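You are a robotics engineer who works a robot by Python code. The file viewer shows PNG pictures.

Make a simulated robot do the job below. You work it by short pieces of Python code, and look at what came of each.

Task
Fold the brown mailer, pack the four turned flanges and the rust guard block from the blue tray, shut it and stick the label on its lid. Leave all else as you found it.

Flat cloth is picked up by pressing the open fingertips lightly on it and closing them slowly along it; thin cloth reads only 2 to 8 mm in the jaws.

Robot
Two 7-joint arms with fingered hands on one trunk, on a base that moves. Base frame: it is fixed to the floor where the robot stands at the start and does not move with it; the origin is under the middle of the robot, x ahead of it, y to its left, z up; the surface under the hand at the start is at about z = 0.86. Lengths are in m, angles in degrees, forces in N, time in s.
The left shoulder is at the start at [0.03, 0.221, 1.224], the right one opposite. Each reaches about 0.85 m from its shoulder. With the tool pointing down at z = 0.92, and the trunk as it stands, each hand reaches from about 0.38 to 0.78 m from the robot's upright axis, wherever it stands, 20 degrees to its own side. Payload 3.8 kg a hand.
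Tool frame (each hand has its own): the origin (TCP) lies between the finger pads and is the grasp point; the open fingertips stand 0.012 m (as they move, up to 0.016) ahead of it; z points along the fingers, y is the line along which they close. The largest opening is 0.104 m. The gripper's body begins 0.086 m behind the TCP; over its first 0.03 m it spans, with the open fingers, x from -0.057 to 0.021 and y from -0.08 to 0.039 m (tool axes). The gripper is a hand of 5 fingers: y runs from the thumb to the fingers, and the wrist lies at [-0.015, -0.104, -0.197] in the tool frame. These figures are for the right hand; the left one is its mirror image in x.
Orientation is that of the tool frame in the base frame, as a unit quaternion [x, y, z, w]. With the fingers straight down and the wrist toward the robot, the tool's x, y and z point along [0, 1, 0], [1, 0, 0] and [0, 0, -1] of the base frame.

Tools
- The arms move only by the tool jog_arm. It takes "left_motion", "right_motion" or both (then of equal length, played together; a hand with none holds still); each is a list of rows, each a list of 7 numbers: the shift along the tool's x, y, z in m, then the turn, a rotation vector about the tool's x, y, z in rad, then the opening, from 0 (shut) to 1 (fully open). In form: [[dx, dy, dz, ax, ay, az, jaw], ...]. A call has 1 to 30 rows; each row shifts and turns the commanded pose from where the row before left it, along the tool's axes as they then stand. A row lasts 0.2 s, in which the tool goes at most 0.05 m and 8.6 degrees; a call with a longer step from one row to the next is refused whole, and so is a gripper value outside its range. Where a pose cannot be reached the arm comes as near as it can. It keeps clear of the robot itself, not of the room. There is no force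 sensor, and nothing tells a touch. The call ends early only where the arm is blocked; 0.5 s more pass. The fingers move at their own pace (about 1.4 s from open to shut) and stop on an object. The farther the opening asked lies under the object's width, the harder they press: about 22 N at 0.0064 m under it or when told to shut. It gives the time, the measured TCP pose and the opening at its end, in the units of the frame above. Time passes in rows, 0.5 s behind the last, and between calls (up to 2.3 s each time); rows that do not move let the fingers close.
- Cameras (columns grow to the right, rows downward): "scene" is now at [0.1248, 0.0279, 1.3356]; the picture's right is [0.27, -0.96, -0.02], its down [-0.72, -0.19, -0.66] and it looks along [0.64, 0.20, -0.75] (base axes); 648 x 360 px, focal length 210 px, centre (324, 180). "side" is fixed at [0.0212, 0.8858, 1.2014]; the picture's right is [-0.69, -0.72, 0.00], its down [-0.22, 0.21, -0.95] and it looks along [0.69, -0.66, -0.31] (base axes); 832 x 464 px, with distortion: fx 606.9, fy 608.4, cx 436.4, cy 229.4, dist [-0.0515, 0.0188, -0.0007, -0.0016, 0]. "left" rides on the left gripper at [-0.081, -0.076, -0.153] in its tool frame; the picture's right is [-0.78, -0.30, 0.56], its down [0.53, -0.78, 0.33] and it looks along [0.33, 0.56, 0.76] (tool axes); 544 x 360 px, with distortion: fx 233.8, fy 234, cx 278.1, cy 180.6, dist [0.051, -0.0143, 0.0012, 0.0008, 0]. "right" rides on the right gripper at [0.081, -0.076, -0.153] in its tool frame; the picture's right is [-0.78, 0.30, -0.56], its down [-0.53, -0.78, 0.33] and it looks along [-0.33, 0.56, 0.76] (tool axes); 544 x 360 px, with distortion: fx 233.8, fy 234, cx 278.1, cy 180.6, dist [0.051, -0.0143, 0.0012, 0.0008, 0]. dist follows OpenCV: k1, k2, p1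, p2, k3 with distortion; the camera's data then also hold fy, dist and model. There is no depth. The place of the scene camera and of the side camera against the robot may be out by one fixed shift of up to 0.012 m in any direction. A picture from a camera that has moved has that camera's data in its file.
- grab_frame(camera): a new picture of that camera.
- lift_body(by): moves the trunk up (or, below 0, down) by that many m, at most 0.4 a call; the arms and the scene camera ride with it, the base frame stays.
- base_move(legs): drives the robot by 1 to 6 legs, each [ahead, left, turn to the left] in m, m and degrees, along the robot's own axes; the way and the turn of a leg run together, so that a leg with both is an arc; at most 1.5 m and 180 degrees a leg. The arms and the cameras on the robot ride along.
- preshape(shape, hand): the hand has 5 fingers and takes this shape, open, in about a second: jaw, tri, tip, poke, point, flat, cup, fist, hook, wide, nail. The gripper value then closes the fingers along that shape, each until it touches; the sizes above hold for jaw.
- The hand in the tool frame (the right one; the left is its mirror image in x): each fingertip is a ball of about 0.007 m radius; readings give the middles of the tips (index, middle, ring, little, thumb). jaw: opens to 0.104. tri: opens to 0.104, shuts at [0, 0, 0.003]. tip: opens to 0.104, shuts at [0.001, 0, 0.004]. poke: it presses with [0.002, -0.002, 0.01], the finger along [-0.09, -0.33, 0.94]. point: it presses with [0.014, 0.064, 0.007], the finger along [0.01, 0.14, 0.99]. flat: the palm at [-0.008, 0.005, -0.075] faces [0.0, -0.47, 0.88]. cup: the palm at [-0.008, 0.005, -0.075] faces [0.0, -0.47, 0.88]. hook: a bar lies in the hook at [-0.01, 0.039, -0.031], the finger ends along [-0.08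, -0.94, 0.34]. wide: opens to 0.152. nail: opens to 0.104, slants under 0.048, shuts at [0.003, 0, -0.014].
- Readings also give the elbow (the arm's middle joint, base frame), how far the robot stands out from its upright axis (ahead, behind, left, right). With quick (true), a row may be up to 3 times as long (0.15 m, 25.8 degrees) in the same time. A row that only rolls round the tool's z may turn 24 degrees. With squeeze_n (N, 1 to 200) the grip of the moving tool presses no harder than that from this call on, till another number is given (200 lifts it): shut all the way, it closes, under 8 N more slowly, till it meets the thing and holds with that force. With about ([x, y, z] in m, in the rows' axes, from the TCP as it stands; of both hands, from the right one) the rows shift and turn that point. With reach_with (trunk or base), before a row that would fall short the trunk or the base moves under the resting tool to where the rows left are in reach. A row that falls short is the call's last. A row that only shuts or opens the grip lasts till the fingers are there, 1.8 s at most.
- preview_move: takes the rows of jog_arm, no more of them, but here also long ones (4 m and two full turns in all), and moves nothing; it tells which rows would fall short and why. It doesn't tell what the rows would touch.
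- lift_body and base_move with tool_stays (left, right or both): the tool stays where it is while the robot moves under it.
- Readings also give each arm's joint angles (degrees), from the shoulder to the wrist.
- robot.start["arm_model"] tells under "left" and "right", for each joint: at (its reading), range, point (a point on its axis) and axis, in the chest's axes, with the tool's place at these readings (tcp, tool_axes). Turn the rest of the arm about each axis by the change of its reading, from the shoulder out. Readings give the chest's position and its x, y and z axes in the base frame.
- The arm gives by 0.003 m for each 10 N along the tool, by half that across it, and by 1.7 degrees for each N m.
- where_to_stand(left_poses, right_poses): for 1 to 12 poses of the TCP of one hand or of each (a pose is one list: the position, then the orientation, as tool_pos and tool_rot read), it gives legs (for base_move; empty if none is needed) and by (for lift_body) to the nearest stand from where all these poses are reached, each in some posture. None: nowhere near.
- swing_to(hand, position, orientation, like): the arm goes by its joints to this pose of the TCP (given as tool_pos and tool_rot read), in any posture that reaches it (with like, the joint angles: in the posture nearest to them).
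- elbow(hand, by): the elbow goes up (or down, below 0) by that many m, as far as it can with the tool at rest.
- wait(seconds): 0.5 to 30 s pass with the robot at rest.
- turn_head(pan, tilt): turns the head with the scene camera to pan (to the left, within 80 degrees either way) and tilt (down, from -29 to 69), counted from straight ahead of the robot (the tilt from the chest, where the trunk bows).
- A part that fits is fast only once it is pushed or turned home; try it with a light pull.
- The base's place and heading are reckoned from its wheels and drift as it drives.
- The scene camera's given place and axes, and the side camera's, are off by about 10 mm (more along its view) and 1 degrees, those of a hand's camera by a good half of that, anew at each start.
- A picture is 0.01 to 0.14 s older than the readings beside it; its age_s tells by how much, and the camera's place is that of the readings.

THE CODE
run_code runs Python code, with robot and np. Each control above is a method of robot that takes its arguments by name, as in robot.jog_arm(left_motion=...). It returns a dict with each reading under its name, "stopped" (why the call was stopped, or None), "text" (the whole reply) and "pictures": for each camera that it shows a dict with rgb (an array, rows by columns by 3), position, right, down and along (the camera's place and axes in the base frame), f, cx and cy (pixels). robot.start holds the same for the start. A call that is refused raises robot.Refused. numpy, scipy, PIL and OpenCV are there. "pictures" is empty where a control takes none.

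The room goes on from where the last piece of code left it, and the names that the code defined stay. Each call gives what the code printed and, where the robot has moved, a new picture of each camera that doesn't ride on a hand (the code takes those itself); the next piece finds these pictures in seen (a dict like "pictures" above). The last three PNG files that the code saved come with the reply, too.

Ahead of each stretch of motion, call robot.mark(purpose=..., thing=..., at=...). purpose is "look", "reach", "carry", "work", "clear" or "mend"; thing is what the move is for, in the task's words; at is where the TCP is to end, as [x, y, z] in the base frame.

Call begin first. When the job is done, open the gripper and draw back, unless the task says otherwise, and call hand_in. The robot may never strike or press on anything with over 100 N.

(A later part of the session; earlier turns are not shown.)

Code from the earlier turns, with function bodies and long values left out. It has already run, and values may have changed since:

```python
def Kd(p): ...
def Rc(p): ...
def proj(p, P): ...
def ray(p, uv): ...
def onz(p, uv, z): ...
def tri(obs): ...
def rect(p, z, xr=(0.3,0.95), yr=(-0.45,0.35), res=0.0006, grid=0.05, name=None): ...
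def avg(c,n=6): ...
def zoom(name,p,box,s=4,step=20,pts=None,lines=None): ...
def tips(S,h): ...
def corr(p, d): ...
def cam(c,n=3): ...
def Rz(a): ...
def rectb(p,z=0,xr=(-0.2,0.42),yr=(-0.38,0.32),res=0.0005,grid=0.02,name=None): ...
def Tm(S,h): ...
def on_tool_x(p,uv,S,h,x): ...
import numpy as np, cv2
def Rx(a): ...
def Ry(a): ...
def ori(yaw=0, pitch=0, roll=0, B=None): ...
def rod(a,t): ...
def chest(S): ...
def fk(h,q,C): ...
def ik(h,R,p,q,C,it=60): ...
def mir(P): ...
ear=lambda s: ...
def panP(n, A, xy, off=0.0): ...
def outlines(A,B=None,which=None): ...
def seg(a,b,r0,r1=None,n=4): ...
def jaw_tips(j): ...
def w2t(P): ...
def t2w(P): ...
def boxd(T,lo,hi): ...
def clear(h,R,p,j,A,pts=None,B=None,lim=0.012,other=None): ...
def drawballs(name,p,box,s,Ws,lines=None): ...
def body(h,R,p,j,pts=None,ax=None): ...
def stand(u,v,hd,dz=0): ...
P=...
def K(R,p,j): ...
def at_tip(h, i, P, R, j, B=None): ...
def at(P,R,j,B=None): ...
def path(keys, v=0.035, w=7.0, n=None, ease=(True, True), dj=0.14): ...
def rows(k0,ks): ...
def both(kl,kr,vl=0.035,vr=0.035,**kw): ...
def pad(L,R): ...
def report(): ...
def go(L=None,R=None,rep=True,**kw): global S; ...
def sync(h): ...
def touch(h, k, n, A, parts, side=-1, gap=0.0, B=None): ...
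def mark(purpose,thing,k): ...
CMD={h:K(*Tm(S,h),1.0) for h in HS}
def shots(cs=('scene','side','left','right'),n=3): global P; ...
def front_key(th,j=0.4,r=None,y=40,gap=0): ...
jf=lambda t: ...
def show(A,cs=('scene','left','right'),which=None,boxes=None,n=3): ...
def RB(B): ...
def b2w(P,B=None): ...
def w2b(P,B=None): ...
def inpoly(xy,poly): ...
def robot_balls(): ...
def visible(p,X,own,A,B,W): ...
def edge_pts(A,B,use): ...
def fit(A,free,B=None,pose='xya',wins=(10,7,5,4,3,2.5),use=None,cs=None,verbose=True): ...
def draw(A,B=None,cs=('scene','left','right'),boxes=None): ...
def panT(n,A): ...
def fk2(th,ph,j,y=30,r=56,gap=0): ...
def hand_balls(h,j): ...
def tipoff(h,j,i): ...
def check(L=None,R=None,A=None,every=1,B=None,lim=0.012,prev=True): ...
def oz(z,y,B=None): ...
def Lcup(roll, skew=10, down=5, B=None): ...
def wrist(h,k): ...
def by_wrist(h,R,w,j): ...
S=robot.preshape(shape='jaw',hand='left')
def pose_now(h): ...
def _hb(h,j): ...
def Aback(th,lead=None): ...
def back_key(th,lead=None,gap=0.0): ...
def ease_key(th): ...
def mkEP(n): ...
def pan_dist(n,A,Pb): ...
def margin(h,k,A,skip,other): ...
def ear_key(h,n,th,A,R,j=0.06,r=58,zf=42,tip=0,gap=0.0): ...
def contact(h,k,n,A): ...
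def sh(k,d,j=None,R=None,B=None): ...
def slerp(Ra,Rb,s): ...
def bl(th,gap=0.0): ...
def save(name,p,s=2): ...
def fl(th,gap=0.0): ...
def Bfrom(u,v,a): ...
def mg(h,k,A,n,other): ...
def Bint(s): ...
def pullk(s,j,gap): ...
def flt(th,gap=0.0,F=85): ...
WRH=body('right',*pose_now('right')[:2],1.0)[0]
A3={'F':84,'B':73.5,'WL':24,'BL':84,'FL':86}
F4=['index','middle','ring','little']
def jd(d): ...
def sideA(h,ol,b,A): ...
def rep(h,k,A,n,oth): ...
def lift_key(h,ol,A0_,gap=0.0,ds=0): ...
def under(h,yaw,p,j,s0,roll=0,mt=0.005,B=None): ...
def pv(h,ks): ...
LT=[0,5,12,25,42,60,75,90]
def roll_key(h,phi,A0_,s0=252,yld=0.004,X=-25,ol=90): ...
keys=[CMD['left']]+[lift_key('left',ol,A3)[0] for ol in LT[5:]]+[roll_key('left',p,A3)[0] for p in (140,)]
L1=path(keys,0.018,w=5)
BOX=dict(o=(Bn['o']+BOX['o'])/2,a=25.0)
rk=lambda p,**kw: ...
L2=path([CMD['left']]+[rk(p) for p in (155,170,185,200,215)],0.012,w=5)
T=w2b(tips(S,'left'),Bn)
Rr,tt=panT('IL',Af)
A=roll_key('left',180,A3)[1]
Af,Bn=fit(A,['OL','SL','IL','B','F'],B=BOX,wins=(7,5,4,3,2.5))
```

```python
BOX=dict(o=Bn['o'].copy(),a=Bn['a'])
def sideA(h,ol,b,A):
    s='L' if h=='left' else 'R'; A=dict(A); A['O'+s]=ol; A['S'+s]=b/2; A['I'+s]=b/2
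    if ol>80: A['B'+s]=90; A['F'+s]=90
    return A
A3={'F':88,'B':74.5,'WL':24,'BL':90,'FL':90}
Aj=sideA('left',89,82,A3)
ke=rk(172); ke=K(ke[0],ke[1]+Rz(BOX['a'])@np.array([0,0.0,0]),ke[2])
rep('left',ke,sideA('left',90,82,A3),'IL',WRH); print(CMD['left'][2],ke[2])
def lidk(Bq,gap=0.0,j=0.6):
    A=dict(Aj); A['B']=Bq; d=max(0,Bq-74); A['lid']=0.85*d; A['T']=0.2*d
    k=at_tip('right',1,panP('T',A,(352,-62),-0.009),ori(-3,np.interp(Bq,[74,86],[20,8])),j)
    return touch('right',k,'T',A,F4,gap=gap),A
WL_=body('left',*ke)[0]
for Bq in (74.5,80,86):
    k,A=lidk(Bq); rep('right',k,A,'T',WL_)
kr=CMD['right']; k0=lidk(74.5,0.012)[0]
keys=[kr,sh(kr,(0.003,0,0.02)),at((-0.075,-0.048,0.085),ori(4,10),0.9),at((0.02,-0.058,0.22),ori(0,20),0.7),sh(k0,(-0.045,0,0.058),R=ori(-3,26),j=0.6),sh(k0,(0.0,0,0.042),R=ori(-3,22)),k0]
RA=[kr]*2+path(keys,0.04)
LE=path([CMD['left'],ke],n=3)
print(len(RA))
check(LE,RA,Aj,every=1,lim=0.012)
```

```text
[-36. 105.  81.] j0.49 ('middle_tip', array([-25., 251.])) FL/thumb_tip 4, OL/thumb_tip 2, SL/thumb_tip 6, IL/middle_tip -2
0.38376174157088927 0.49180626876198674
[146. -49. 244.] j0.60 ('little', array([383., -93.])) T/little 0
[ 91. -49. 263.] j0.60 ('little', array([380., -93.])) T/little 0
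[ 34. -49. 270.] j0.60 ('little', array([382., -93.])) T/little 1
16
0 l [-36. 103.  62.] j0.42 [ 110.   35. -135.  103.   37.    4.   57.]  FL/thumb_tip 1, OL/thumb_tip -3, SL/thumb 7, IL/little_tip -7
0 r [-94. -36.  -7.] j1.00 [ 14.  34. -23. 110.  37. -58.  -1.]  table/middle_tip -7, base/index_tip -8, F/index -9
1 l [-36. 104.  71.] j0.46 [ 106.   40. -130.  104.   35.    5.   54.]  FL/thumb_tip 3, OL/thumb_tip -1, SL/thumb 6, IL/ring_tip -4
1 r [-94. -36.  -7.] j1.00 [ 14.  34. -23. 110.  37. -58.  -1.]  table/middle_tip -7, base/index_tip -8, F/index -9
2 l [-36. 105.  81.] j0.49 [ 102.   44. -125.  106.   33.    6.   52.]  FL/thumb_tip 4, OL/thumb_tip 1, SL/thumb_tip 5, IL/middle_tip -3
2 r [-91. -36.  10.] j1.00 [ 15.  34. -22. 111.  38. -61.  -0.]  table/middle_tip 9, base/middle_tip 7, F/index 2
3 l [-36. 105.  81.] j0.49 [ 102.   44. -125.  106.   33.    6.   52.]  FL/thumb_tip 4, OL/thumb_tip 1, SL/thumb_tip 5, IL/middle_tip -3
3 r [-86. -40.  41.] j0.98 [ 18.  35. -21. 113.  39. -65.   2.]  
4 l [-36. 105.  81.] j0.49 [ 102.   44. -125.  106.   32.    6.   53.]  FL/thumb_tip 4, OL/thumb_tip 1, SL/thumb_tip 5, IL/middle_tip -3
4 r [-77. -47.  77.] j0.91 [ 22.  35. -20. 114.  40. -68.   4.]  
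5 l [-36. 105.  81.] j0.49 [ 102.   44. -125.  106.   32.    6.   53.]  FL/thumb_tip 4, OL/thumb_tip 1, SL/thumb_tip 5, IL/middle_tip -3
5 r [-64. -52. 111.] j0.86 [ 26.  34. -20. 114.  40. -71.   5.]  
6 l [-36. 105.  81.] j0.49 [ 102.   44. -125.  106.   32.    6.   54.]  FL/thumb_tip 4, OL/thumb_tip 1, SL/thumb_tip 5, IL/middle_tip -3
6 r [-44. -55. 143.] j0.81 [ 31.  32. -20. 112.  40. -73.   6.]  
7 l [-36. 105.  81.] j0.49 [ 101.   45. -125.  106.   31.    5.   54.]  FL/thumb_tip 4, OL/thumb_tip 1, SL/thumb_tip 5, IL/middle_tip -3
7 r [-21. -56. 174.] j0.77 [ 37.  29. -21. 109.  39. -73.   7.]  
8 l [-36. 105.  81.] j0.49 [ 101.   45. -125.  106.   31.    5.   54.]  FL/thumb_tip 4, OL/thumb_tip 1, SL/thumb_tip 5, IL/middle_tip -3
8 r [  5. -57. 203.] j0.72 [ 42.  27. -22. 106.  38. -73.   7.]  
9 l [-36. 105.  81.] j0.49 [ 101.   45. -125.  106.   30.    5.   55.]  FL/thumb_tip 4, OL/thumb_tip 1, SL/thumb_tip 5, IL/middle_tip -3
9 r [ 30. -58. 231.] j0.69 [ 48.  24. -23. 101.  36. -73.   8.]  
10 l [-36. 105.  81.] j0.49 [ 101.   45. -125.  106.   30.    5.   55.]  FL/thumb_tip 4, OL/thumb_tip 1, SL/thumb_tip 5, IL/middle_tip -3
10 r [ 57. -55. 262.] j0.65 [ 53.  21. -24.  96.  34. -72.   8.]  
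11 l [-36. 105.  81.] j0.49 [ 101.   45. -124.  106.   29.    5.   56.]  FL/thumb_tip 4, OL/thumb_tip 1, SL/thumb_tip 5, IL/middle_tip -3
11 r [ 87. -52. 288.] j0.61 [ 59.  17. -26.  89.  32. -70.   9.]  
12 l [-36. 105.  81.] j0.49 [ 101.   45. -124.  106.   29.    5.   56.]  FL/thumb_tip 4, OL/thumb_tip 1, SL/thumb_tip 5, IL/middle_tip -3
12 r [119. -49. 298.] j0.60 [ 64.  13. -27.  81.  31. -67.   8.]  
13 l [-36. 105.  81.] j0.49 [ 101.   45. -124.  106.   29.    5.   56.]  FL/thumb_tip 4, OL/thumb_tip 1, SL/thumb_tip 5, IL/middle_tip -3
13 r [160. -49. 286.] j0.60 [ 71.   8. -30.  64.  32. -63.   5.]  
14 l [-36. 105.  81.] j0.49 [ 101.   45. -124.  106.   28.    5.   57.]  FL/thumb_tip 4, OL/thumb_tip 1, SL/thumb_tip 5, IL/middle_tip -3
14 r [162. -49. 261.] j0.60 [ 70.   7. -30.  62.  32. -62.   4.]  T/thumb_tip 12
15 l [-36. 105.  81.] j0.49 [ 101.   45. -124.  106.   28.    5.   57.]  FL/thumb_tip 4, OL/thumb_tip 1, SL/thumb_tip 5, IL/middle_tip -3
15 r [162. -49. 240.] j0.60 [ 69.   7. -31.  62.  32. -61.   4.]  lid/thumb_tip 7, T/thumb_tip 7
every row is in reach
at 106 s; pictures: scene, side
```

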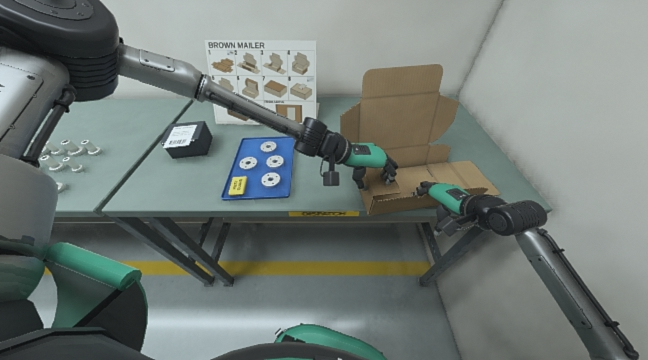

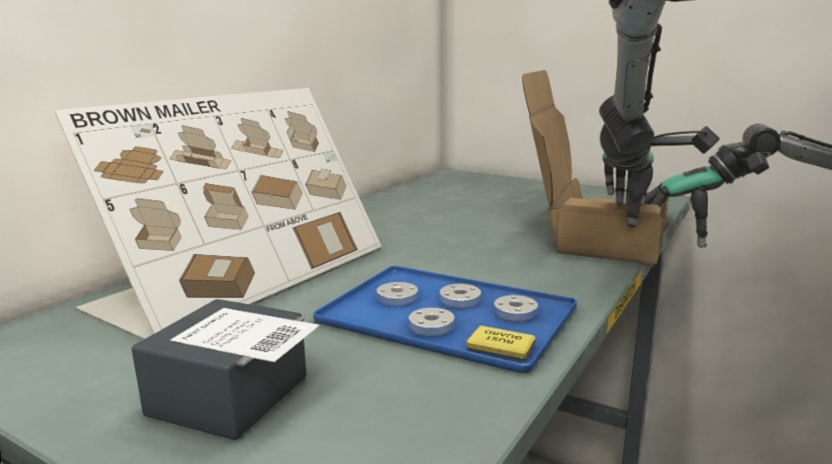

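```python
def lidk(Bq,gap=0.0,j=0.7):
    A=dict(Aj); A['B']=Bq; d=max(0,Bq-74); A['lid']=0.85*d; A['T']=0.2*d
    k=at_tip('right',1,panP('T',A,(354,-50),-0.009),ori(4,np.interp(Bq,[74,86],[4,10])),j)
    return touch('right',k,'T',A,F4,gap=gap),A
for Bq in (74.5,80,86):
    k,A=lidk(Bq); rep('right',k,A,'T',WL_)
k0=lidk(74.5,0.012)[0]
keys=[kr,sh(kr,(0.003,0,0.02)),at((-0.075,-0.048,0.085),ori(4,10),0.9),at((0.02,-0.055,0.22),ori(2,14),0.75),sh(k0,(-0.040,0,0.050),R=ori(4,12),j=0.7),sh(k0,(0.0,0,0.036),R=ori(4,6)),k0]
RA=[kr]*3+path(keys,0.04)
ke=rk(173); ke=K(ke[0],ke[1]+Rz(BOX['a'])@np.array([0,-0.001,0]),ke[2]-0.02)
LE=path([CMD['left'],ke],n=3)
for i,k in enumerate(RA[3:]): print(i,clear('right',*k,Aj,None,None,0.014,WL_),end=' | ')
t=robot.preview_move(right_motion=rows(CMD['right'],RA).tolist())['text']; print(t[:100])
if 'every row is in reach' in t:
    mark('mend','lid of the brown mailer, to bring the back wall upright',RA[-1])
    go(LE,RA)
    shots()
    Af,Bn=fit(Aj,['OL','IL','B','F'],B=BOX,wins=(10,7,5,4,3,2.5))
    T=w2b(tips(S,'left'),Bn); Rr,tt=panT('IL',Af); print((((T-tt)@Rr)*1000).round(0)); print((T*1000).round(0)); print(S['left_fingertips'])
    draw(Af,Bn)
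```

```text
[130. -42. 258.] j0.70 ('index', array([378., -33.])) T/index 2
[ 83. -42. 269.] j0.70 ('index', array([379., -33.])) T/index 0
[ 31. -42. 270.] j0.70 ('index', array([381., -34.])) T/index 0
0 table/middle_tip 10, base/middle_tip 8, F/index 3 | 1  | 2  | 3  | 4  | 5  | 6  | 7  | 8  | 9  | 10  | 11  | 12 T/index 11 | every row is in reach
right fingertips at the last pose, as now bent (base frame): [[0.755, -0.017, 
left box [-36.6 101.8  83.9] off cmd (box axes, mm) [-0.6 -2.2  3.5] 0.3 deg w 0.047 [101.9, 44.9, -124.8, 106.7, 34.6, 4.8, 50.4] elbow [-0.08  0.55  0.38]
right box [142.6 -43.5 255.7] off cmd (box axes, mm) [-1.3 -1.4  1.1] 0.2 deg w 0.0728 [81.6, 3.9, -33.7, 46.2, 42.1, -74.5, -5.8] elbow [-0.19 -0.08  0.33]
t 110.5 stopped None chest [-0.0101, 0.0009, 1.2276] [0.0024, -0.0018, -0.0]
fit table [84.5 -0.7  2.2] a 25.5 p 0.0 r 0.0 OL=88.9(0.2) IL=43.6(0.3) B=74.9(0.0) F=84.2(0.1) n [635, 488, 340, 314] med 0.52
[[-44. 255. -10.]
 [-26. 256.  -9.]
 [-11. 255. -14.]
 [  5. 253. -25.]
 [-36. 195.  11.]]
[[-44.  72.  95.]
 [-26.  72.  94.]
 [-11.  73.  98.]
 [  5.  76. 109.]
 [-36. 129.  67.]]
[[-0.0067, 0.0318, 0.0038], [0.0114, 0.0315, 0.0048], [0.0264, 0.0326, 0.0], [0.0426, 0.0339, -0.0116], [0.0004, -0.0322, 0.0032]]
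at 111 s; pictures: scene, side, a.png, b.png, c.png
```

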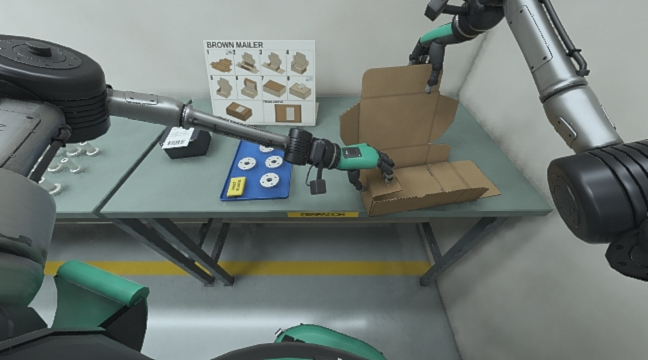

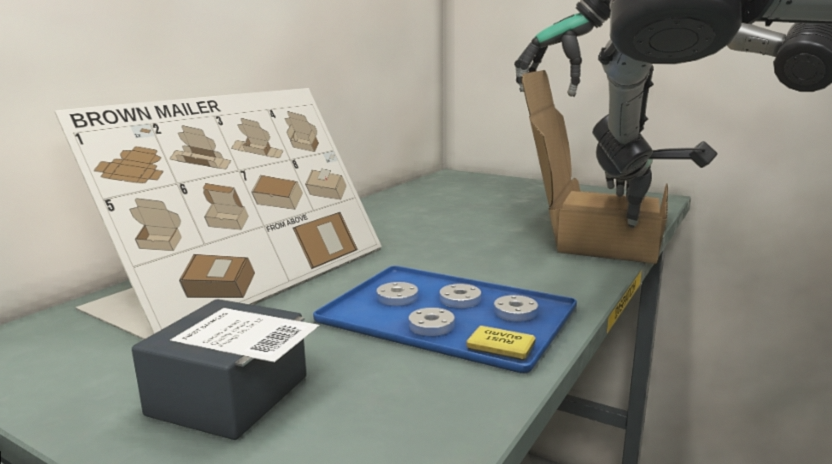

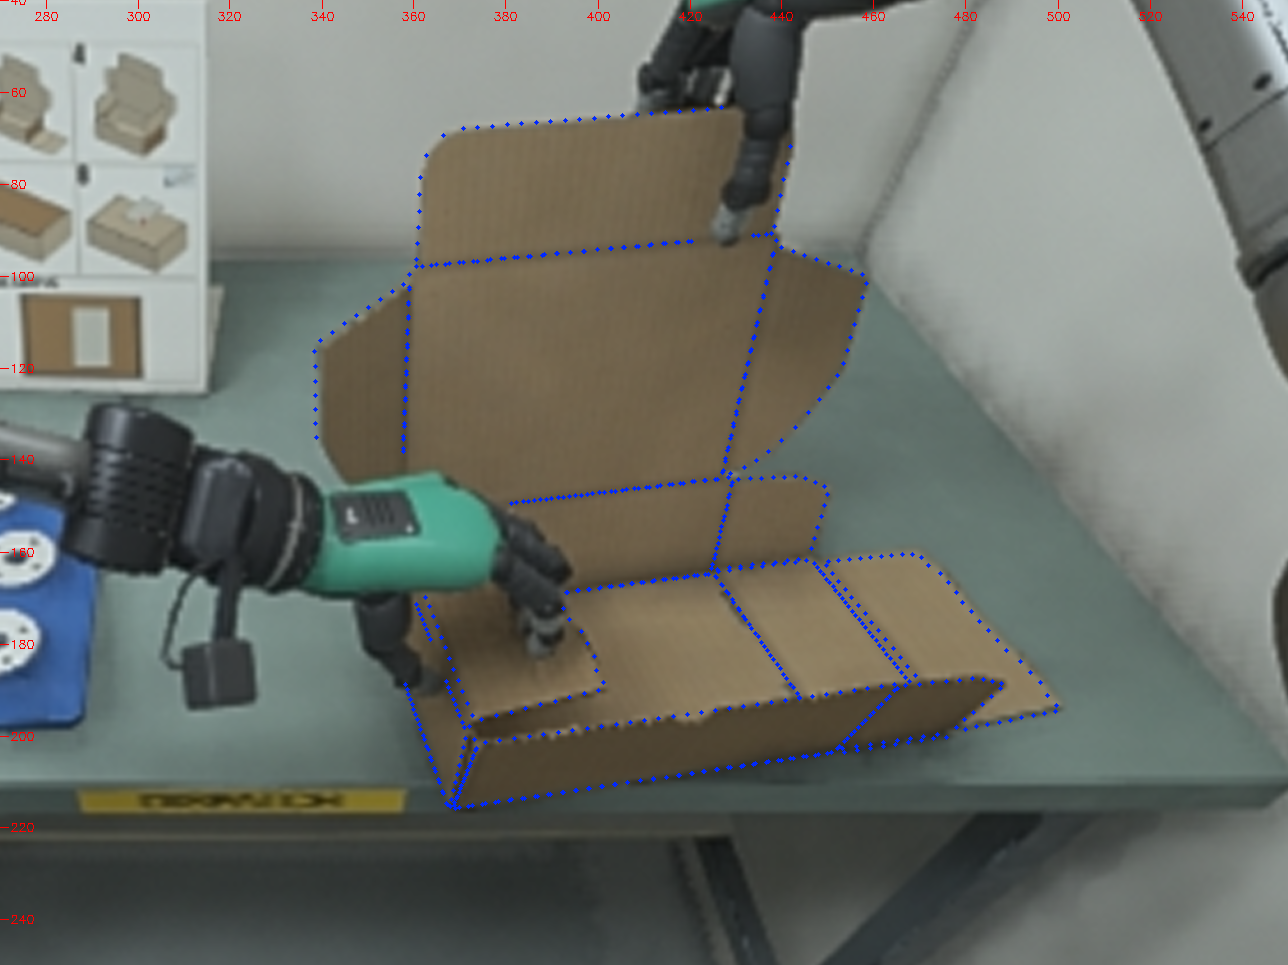

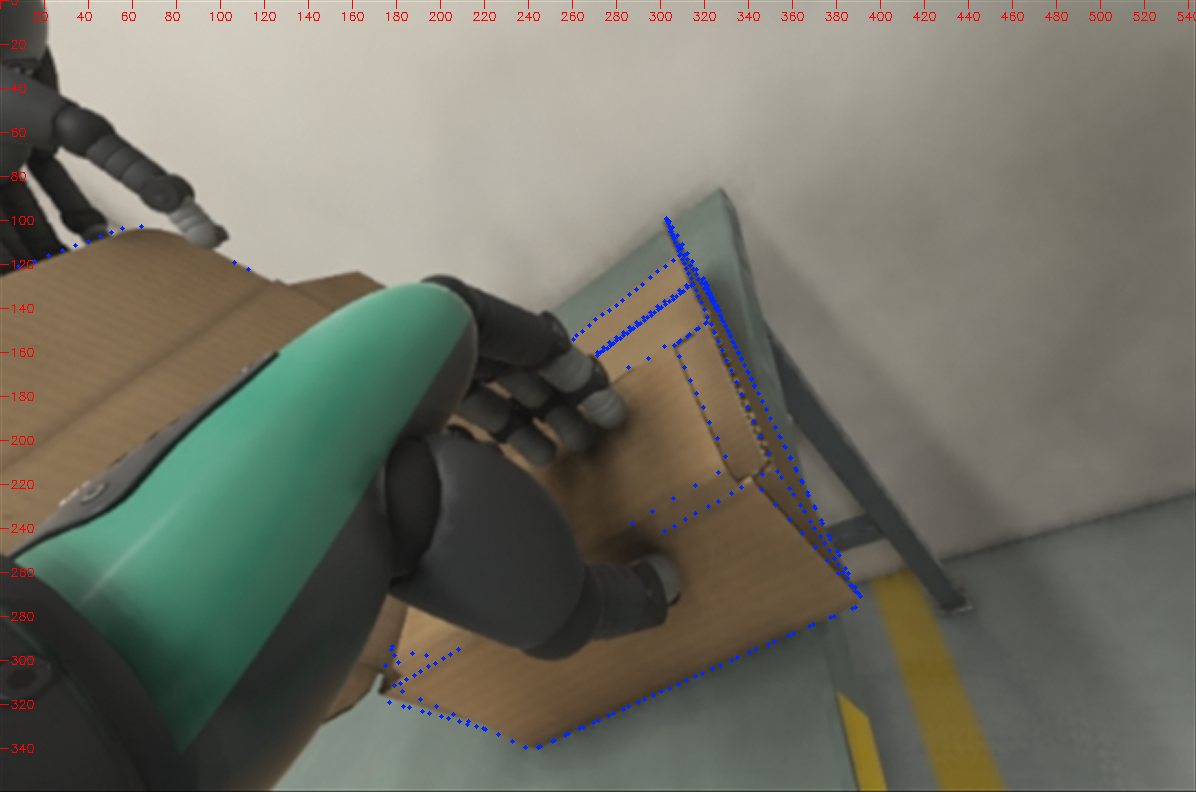

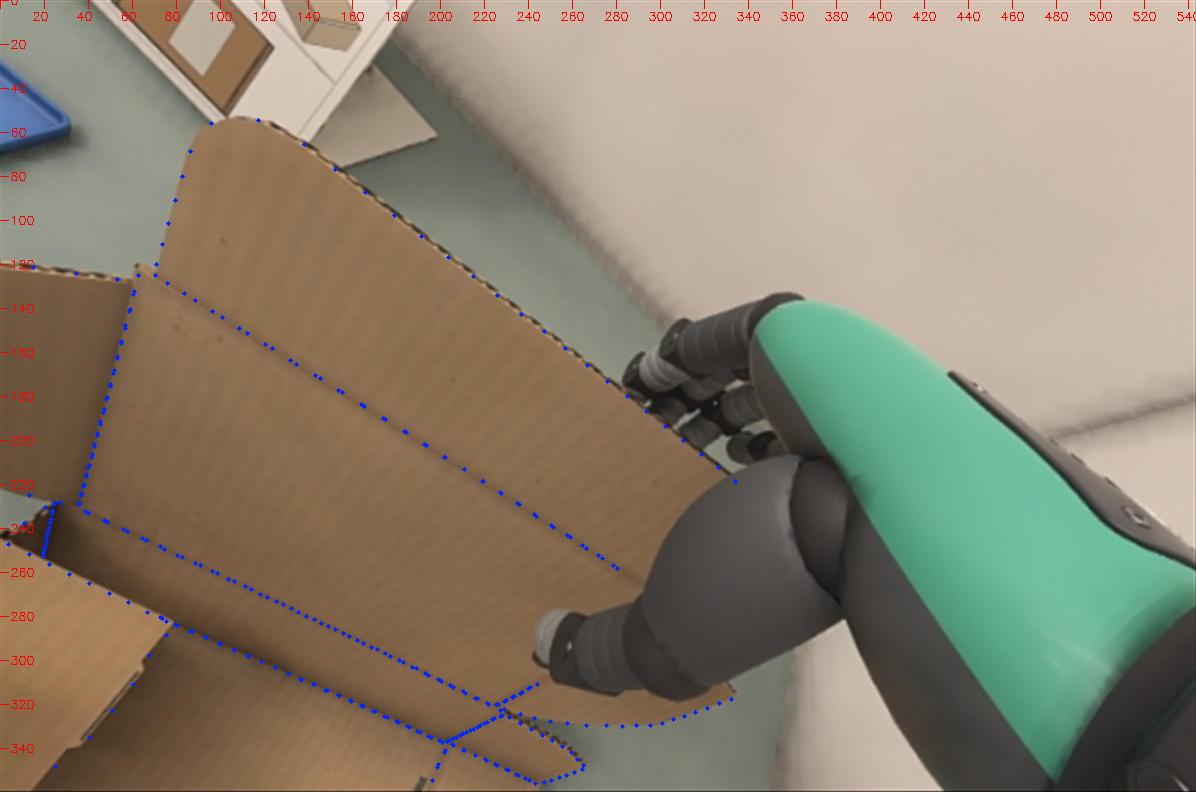

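```python
BOX=dict(o=Bn['o'].copy(),a=Bn['a'])
RP=path([CMD['right']]+[lidk(b)[0] for b in (75,78,81,85)],0.025)
print(pv('right',RP))
go(None,RP)
shots()
A=lidk(84)[1]; A['F']=84; A['IL']=43.6
Af,Bn=fit(A,['OL','IL','B','F','lid','T'],B=BOX,wins=(12,10,7,5,4,3,2.5))
draw(Af,Bn)
```

```text
every row is in reach
left box [-36.7 102.2  83.8] off cmd (box axes, mm) [-0.4 -2.   3.4] 0.3 deg w 0.0484 [102.1, 44.8, -125.0, 106.7, 34.6, 5.0, 50.5] elbow [-0.08  0.55  0.38]
right box [ 40.2 -42.8 272.3] off cmd (box axes, mm) [ 0.1 -0.8  1.6] 0.1 deg w 0.0723 [64.4, 21.0, -29.5, 88.9, 45.5, -85.4, 5.8] elbow [-0.25 -0.16  0.25]
t 112.4 stopped None chest [-0.01, 0.001, 1.2273] [0.0024, -0.0018, -0.0]
fit table [83.9 -1.1  2.2] a 24.9 p 0.0 r 0.0 OL=88.7(0.2) IL=44.0(0.3) B=87.1(0.2) F=84.1(0.2) lid=5.3(0.2) T=1.0(0.4) n [596, 372, 339, 287] med 0.50
at 112 s; pictures: scene, side, a.png, b.png, c.png
```

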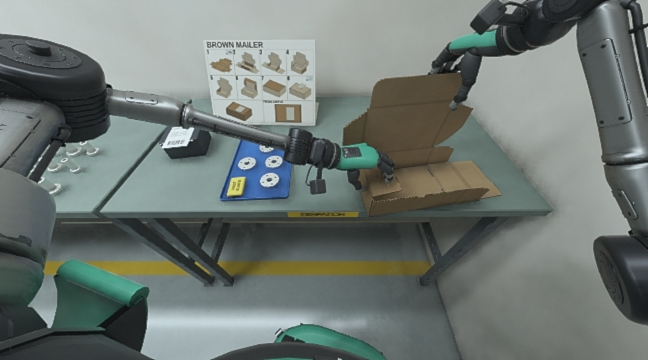

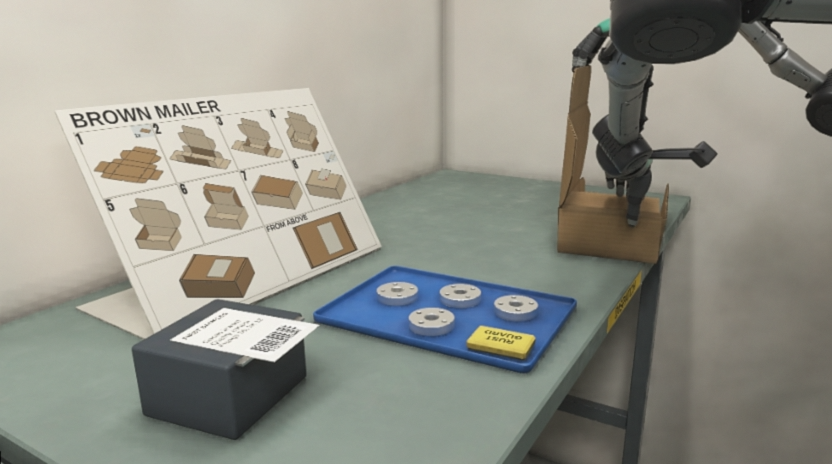

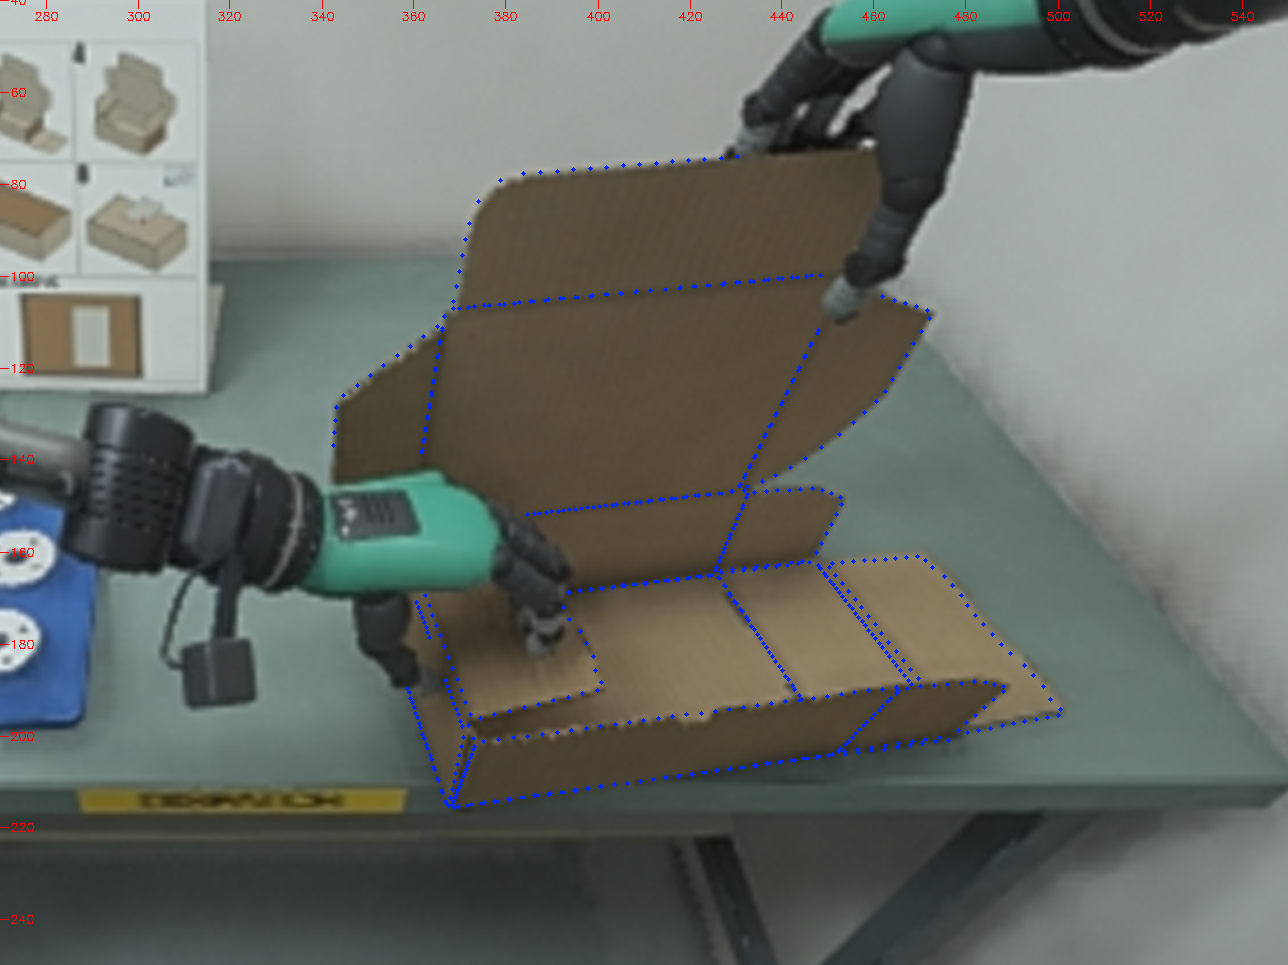

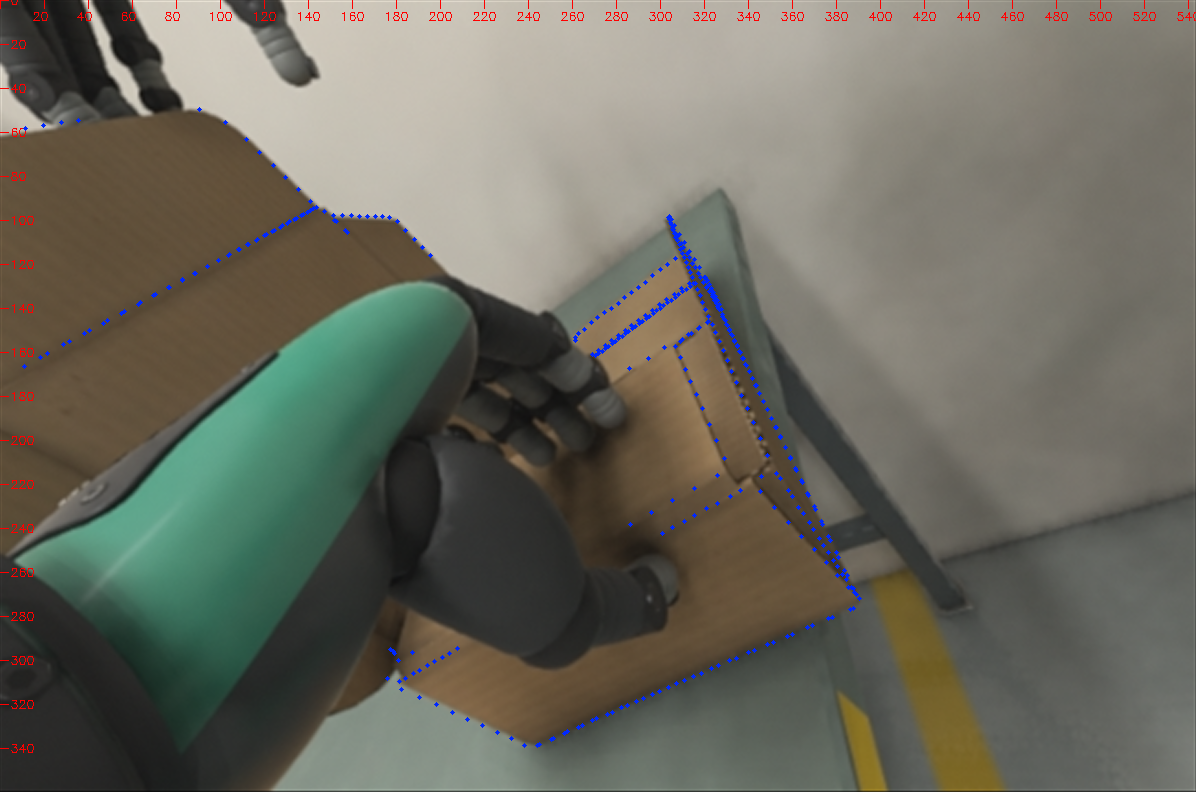

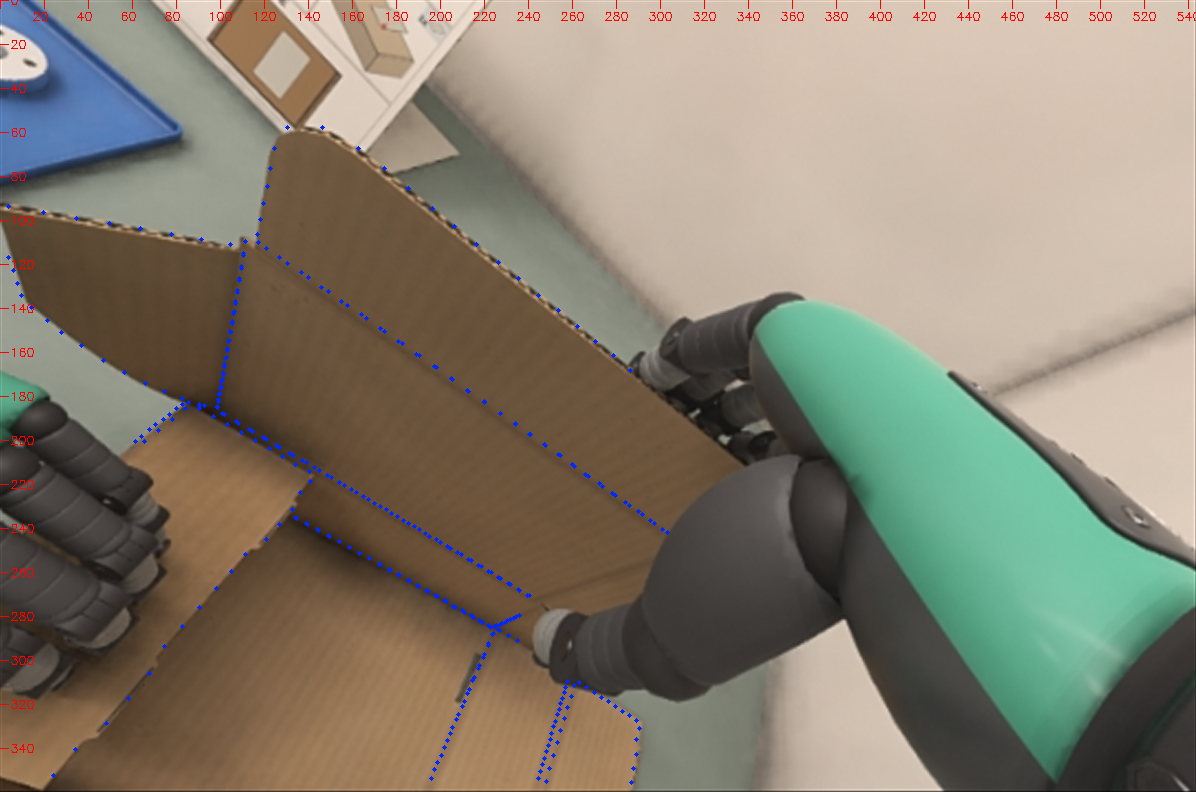

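```python
BOX=dict(o=Bn['o'].copy(),a=25.1)
A3={'F':84,'B':87,'WL':24,'BL':90,'FL':90,'lid':5,'T':1}
rk=lambda p,**kw: sh(roll_key('left',p,A3,**kw)[0],(0,0.0015,-0.003))
for p in (185,200,215,240,260,270): print(p,(w2b(rk(p)[1])*1000).round(0),round(rk(p)[2],2))
L2=path([CMD['left']]+[rk(p) for p in (185,195,205)],0.009,w=5)
mark('work','left side wall of the brown mailer',rk(270))
go(L2)
shots()
A=sideA('left',89,114,A3)
Af,Bn=fit(A,['OL','IL','B','F','lid'],B=BOX,wins=(12,10,7,5,4,3,2.5))
T=w2b(tips(S,'left'),Bn); Rr,tt=panT('IL',Af); print((((T-tt)@Rr)*1000).round(0)); print((T*1000).round(0)); print(S['left_fingertips'])
draw(Af,Bn)
```

```text
185 [-36. 102.  72.] 0.44
200 [-36. 102.  62.] 0.43
215 [-36. 103.  53.] 0.38
240 [-36. 108.  39.] 0.25
260 [-36. 115.  32.] 0.12
270 [-36. 119.  30.] 0.04
left box [-37.  100.7  61.7] off cmd (box axes, mm) [-1. -1.  3.] 0.4 deg w 0.0385 [110.7, 34.8, -135.3, 103.9, 37.7, 3.9, 56.7] elbow [-0.06  0.5   0.42]
right box [ 41.  -42.  272.1] off cmd (box axes, mm) [ 0.  -0.5  1.4] 0.1 deg w 0.0726 [64.4, 20.9, -29.6, 88.8, 45.5, -85.3, 5.8] elbow [-0.25 -0.16  0.25]
t 113.7 stopped None chest [-0.0105, 0.0009, 1.2273] [0.0024, -0.0018, -0.0]
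fit table [83.9 -6.   2.2] a 24.7 p 0.0 r 0.0 OL=90.0(0.2) IL=64.1(0.5) B=87.5(0.2) F=84.1(0.2) lid=4.5(0.2) n [575, 433, 390, 275] med 0.52
[[-43. 245. -10.]
 [-26. 247. -10.]
 [-10. 241. -11.]
 [  5. 233. -19.]
 [-37. 211.  28.]]
[[-43.  79.  67.]
 [-26.  77.  65.]
 [-10.  82.  69.]
 [  5.  85.  81.]
 [-37. 128.  51.]]
[[-0.006, 0.0261, 0.0032], [0.0108, 0.0278, 0.0052], [0.0268, 0.0242, 0.0001], [0.0416, 0.0251, -0.0118], [0.0003, -0.0249, 0.0031]]
at 114 s; pictures: scene, side, a.png, b.png, c.png
```

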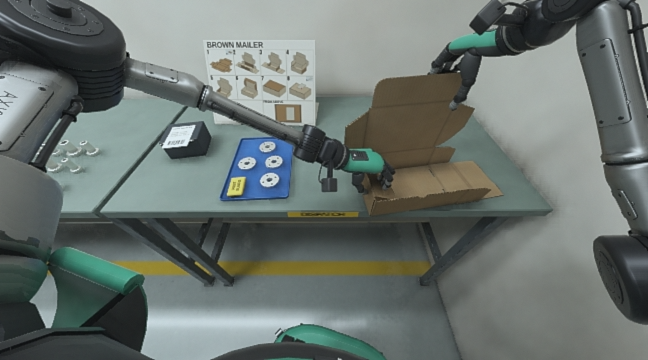

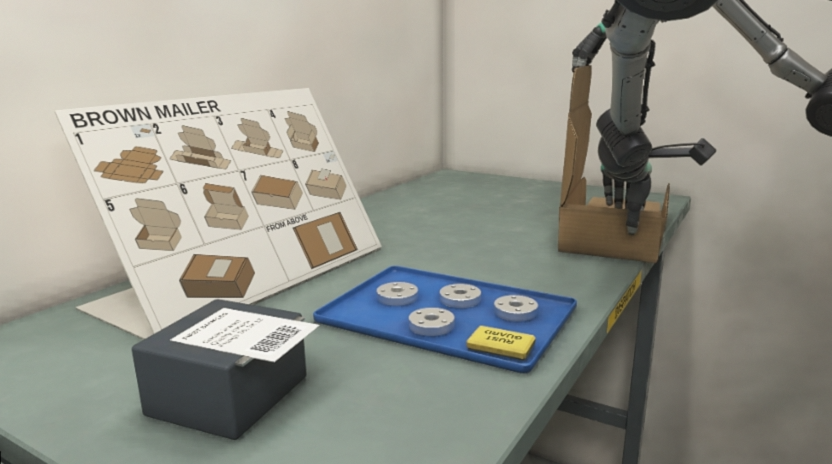

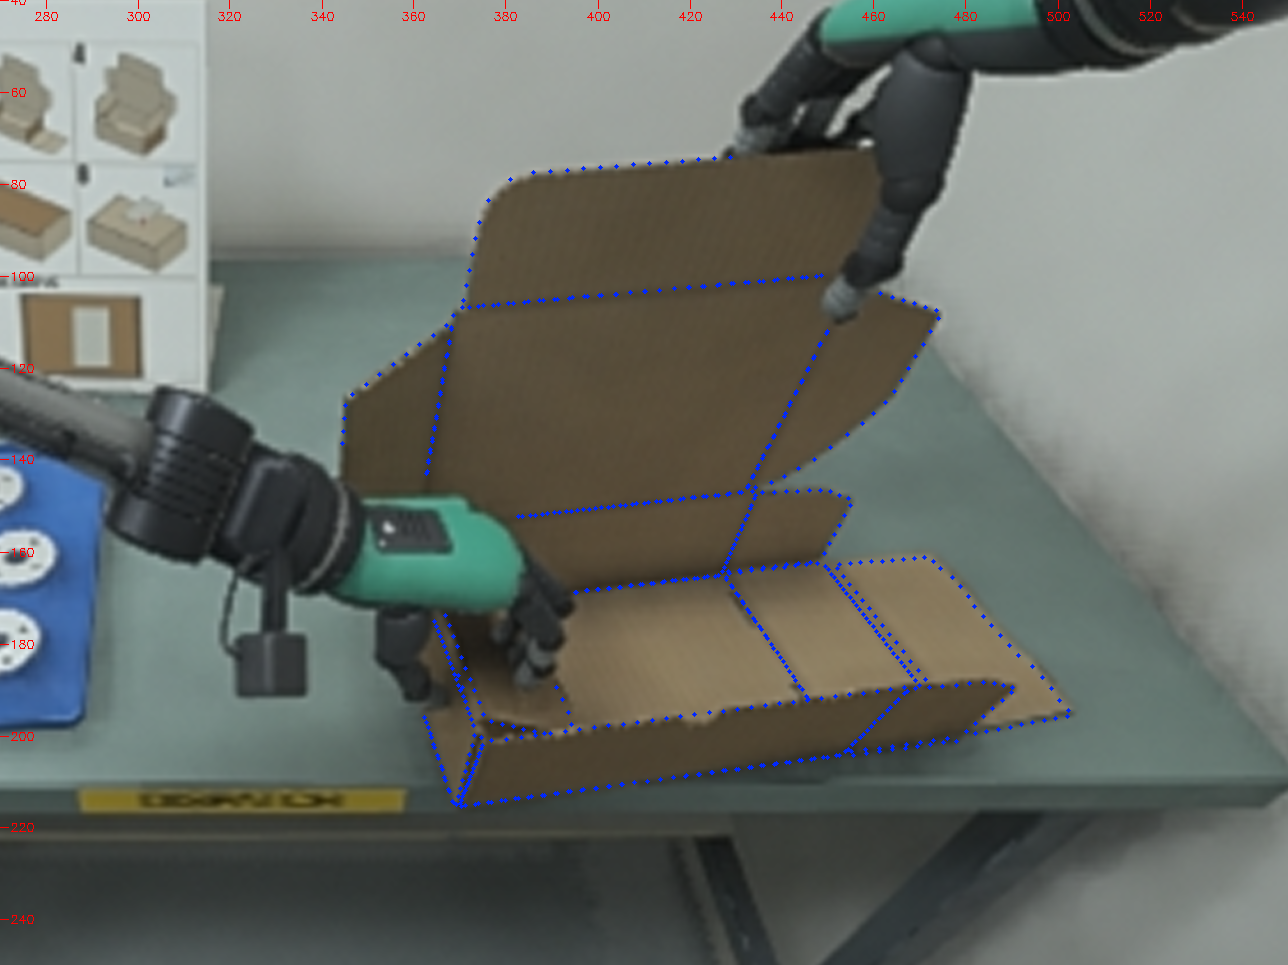

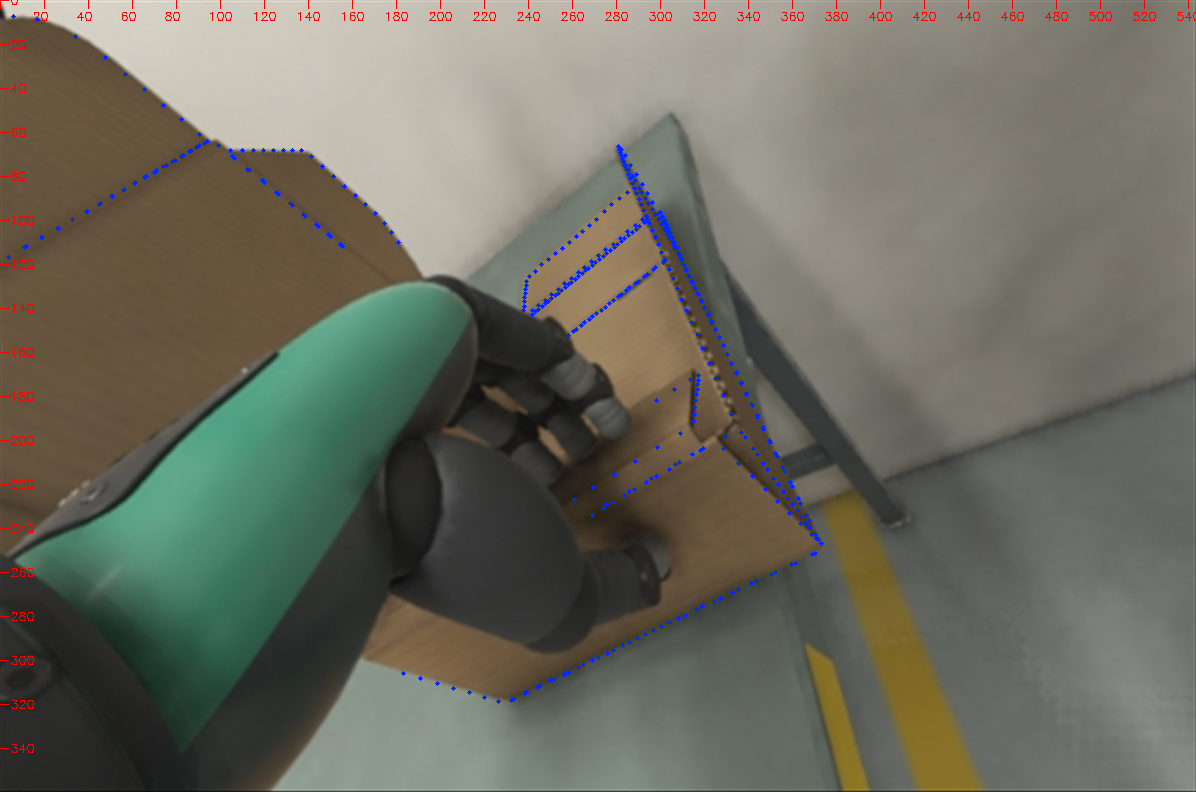

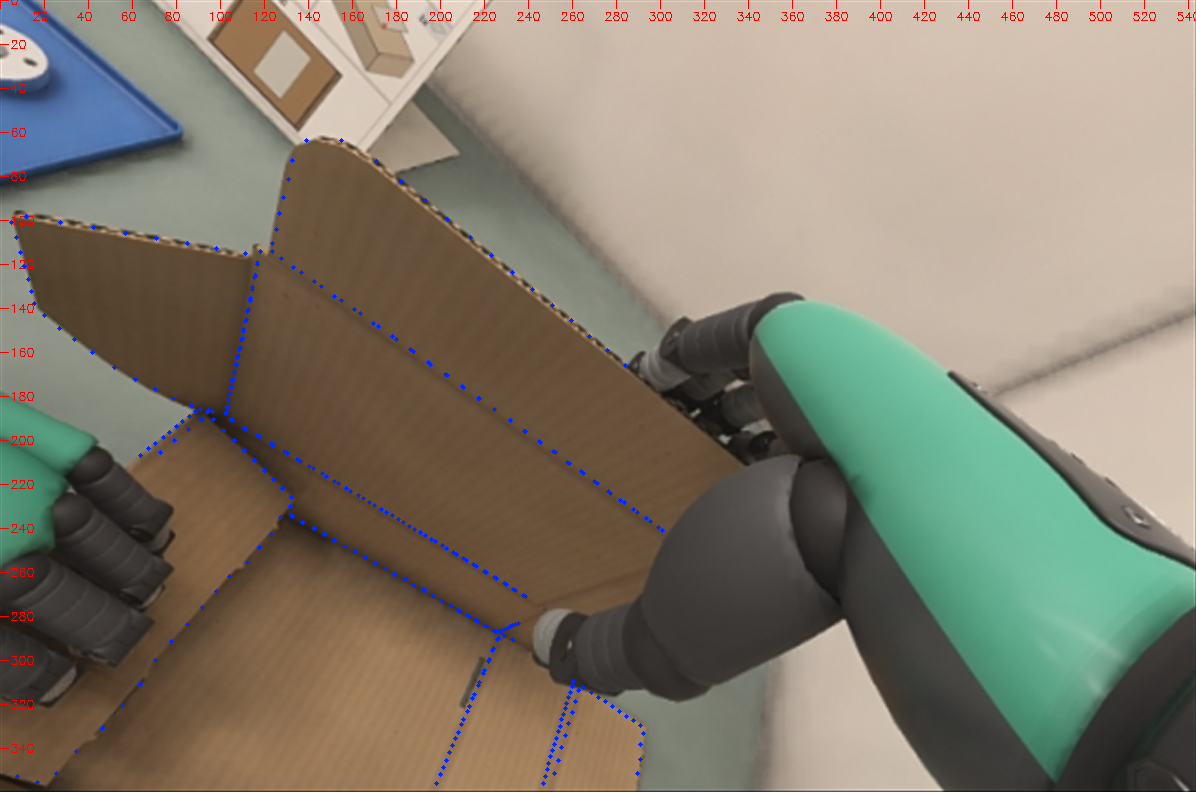

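```python
BOX=dict(o=Bn['o'].copy(),a=Bn['a'])
ks=[rk(p,s0=s,yld=y) for p,s,y in ((222,250,0.002),(240,252,0.002),(255,253,0.002),(264,253,0.003))]
for k in ks: print((w2b(k[1])*1000).round(0),round(k[2],2))
L2=path([CMD['left']]+ks,0.008,w=5,dj=0.08)
print(len(L2))
go(L2)
shots()
A=sideA('left',89,174,A3)
Af,Bn=fit(A,['OL','IL','B','F','lid'],B=BOX,wins=(12,10,7,5,4,3,2.5))
T=w2b(tips(S,'left'),Bn); Rr,tt=panT('IL',Af); print((((T-tt)@Rr)*1000).round(0)); print((T*1000).round(0)); print(S['left_fingertips'])
draw(Af,Bn)
```

```text
[-36. 106.  50.] 0.36
[-36. 109.  39.] 0.27
[-36. 114.  33.] 0.18
[-36. 117.  30.] 0.1
7
left box [-37.6 115.6  33.2] off cmd (box axes, mm) [-1.6 -1.1  3.1] 0.2 deg w 0.0253 [119.5, 17.8, -146.9, 98.8, -11.4, 7.2, 121.0] elbow [-0.07  0.43  0.47]
right box [ 41.9 -37.2 272.2] off cmd (box axes, mm) [-0.1 -0.8  1.5] 0.1 deg w 0.0726 [64.4, 20.9, -29.6, 88.8, 45.5, -85.3, 5.8] elbow [-0.25 -0.16  0.25]
t 115.6 stopped None chest [-0.0106, 0.0006, 1.2277] [0.0024, -0.0018, -0.0]
fit table [84.9 -7.8  2.2] a 24.5 p 0.0 r 0.0 OL=90.2(0.2) IL=86.4(0.5) B=88.7(0.2) F=84.1(0.2) lid=2.9(0.2) n [547, 431, 362, 259] med 0.49
[[-44. 252. -13.]
 [-27. 252. -14.]
 [-12. 250. -16.]
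 [  3. 237. -14.]
 [-40. 247.  17.]]
[[-44.  99.  31.]
 [-27.  98.  31.]
 [-12.  96.  33.]
 [  3.  99.  46.]
 [-40. 129.  32.]]
[[-0.0058, 0.0183, 0.0025], [0.0112, 0.0191, 0.0025], [0.0266, 0.0215, 0.0004], [0.0418, 0.0187, -0.0119], [-0.0011, -0.0119, 0.0009]]
at 117 s; pictures: scene, side, a.png, b.png, c.png
```

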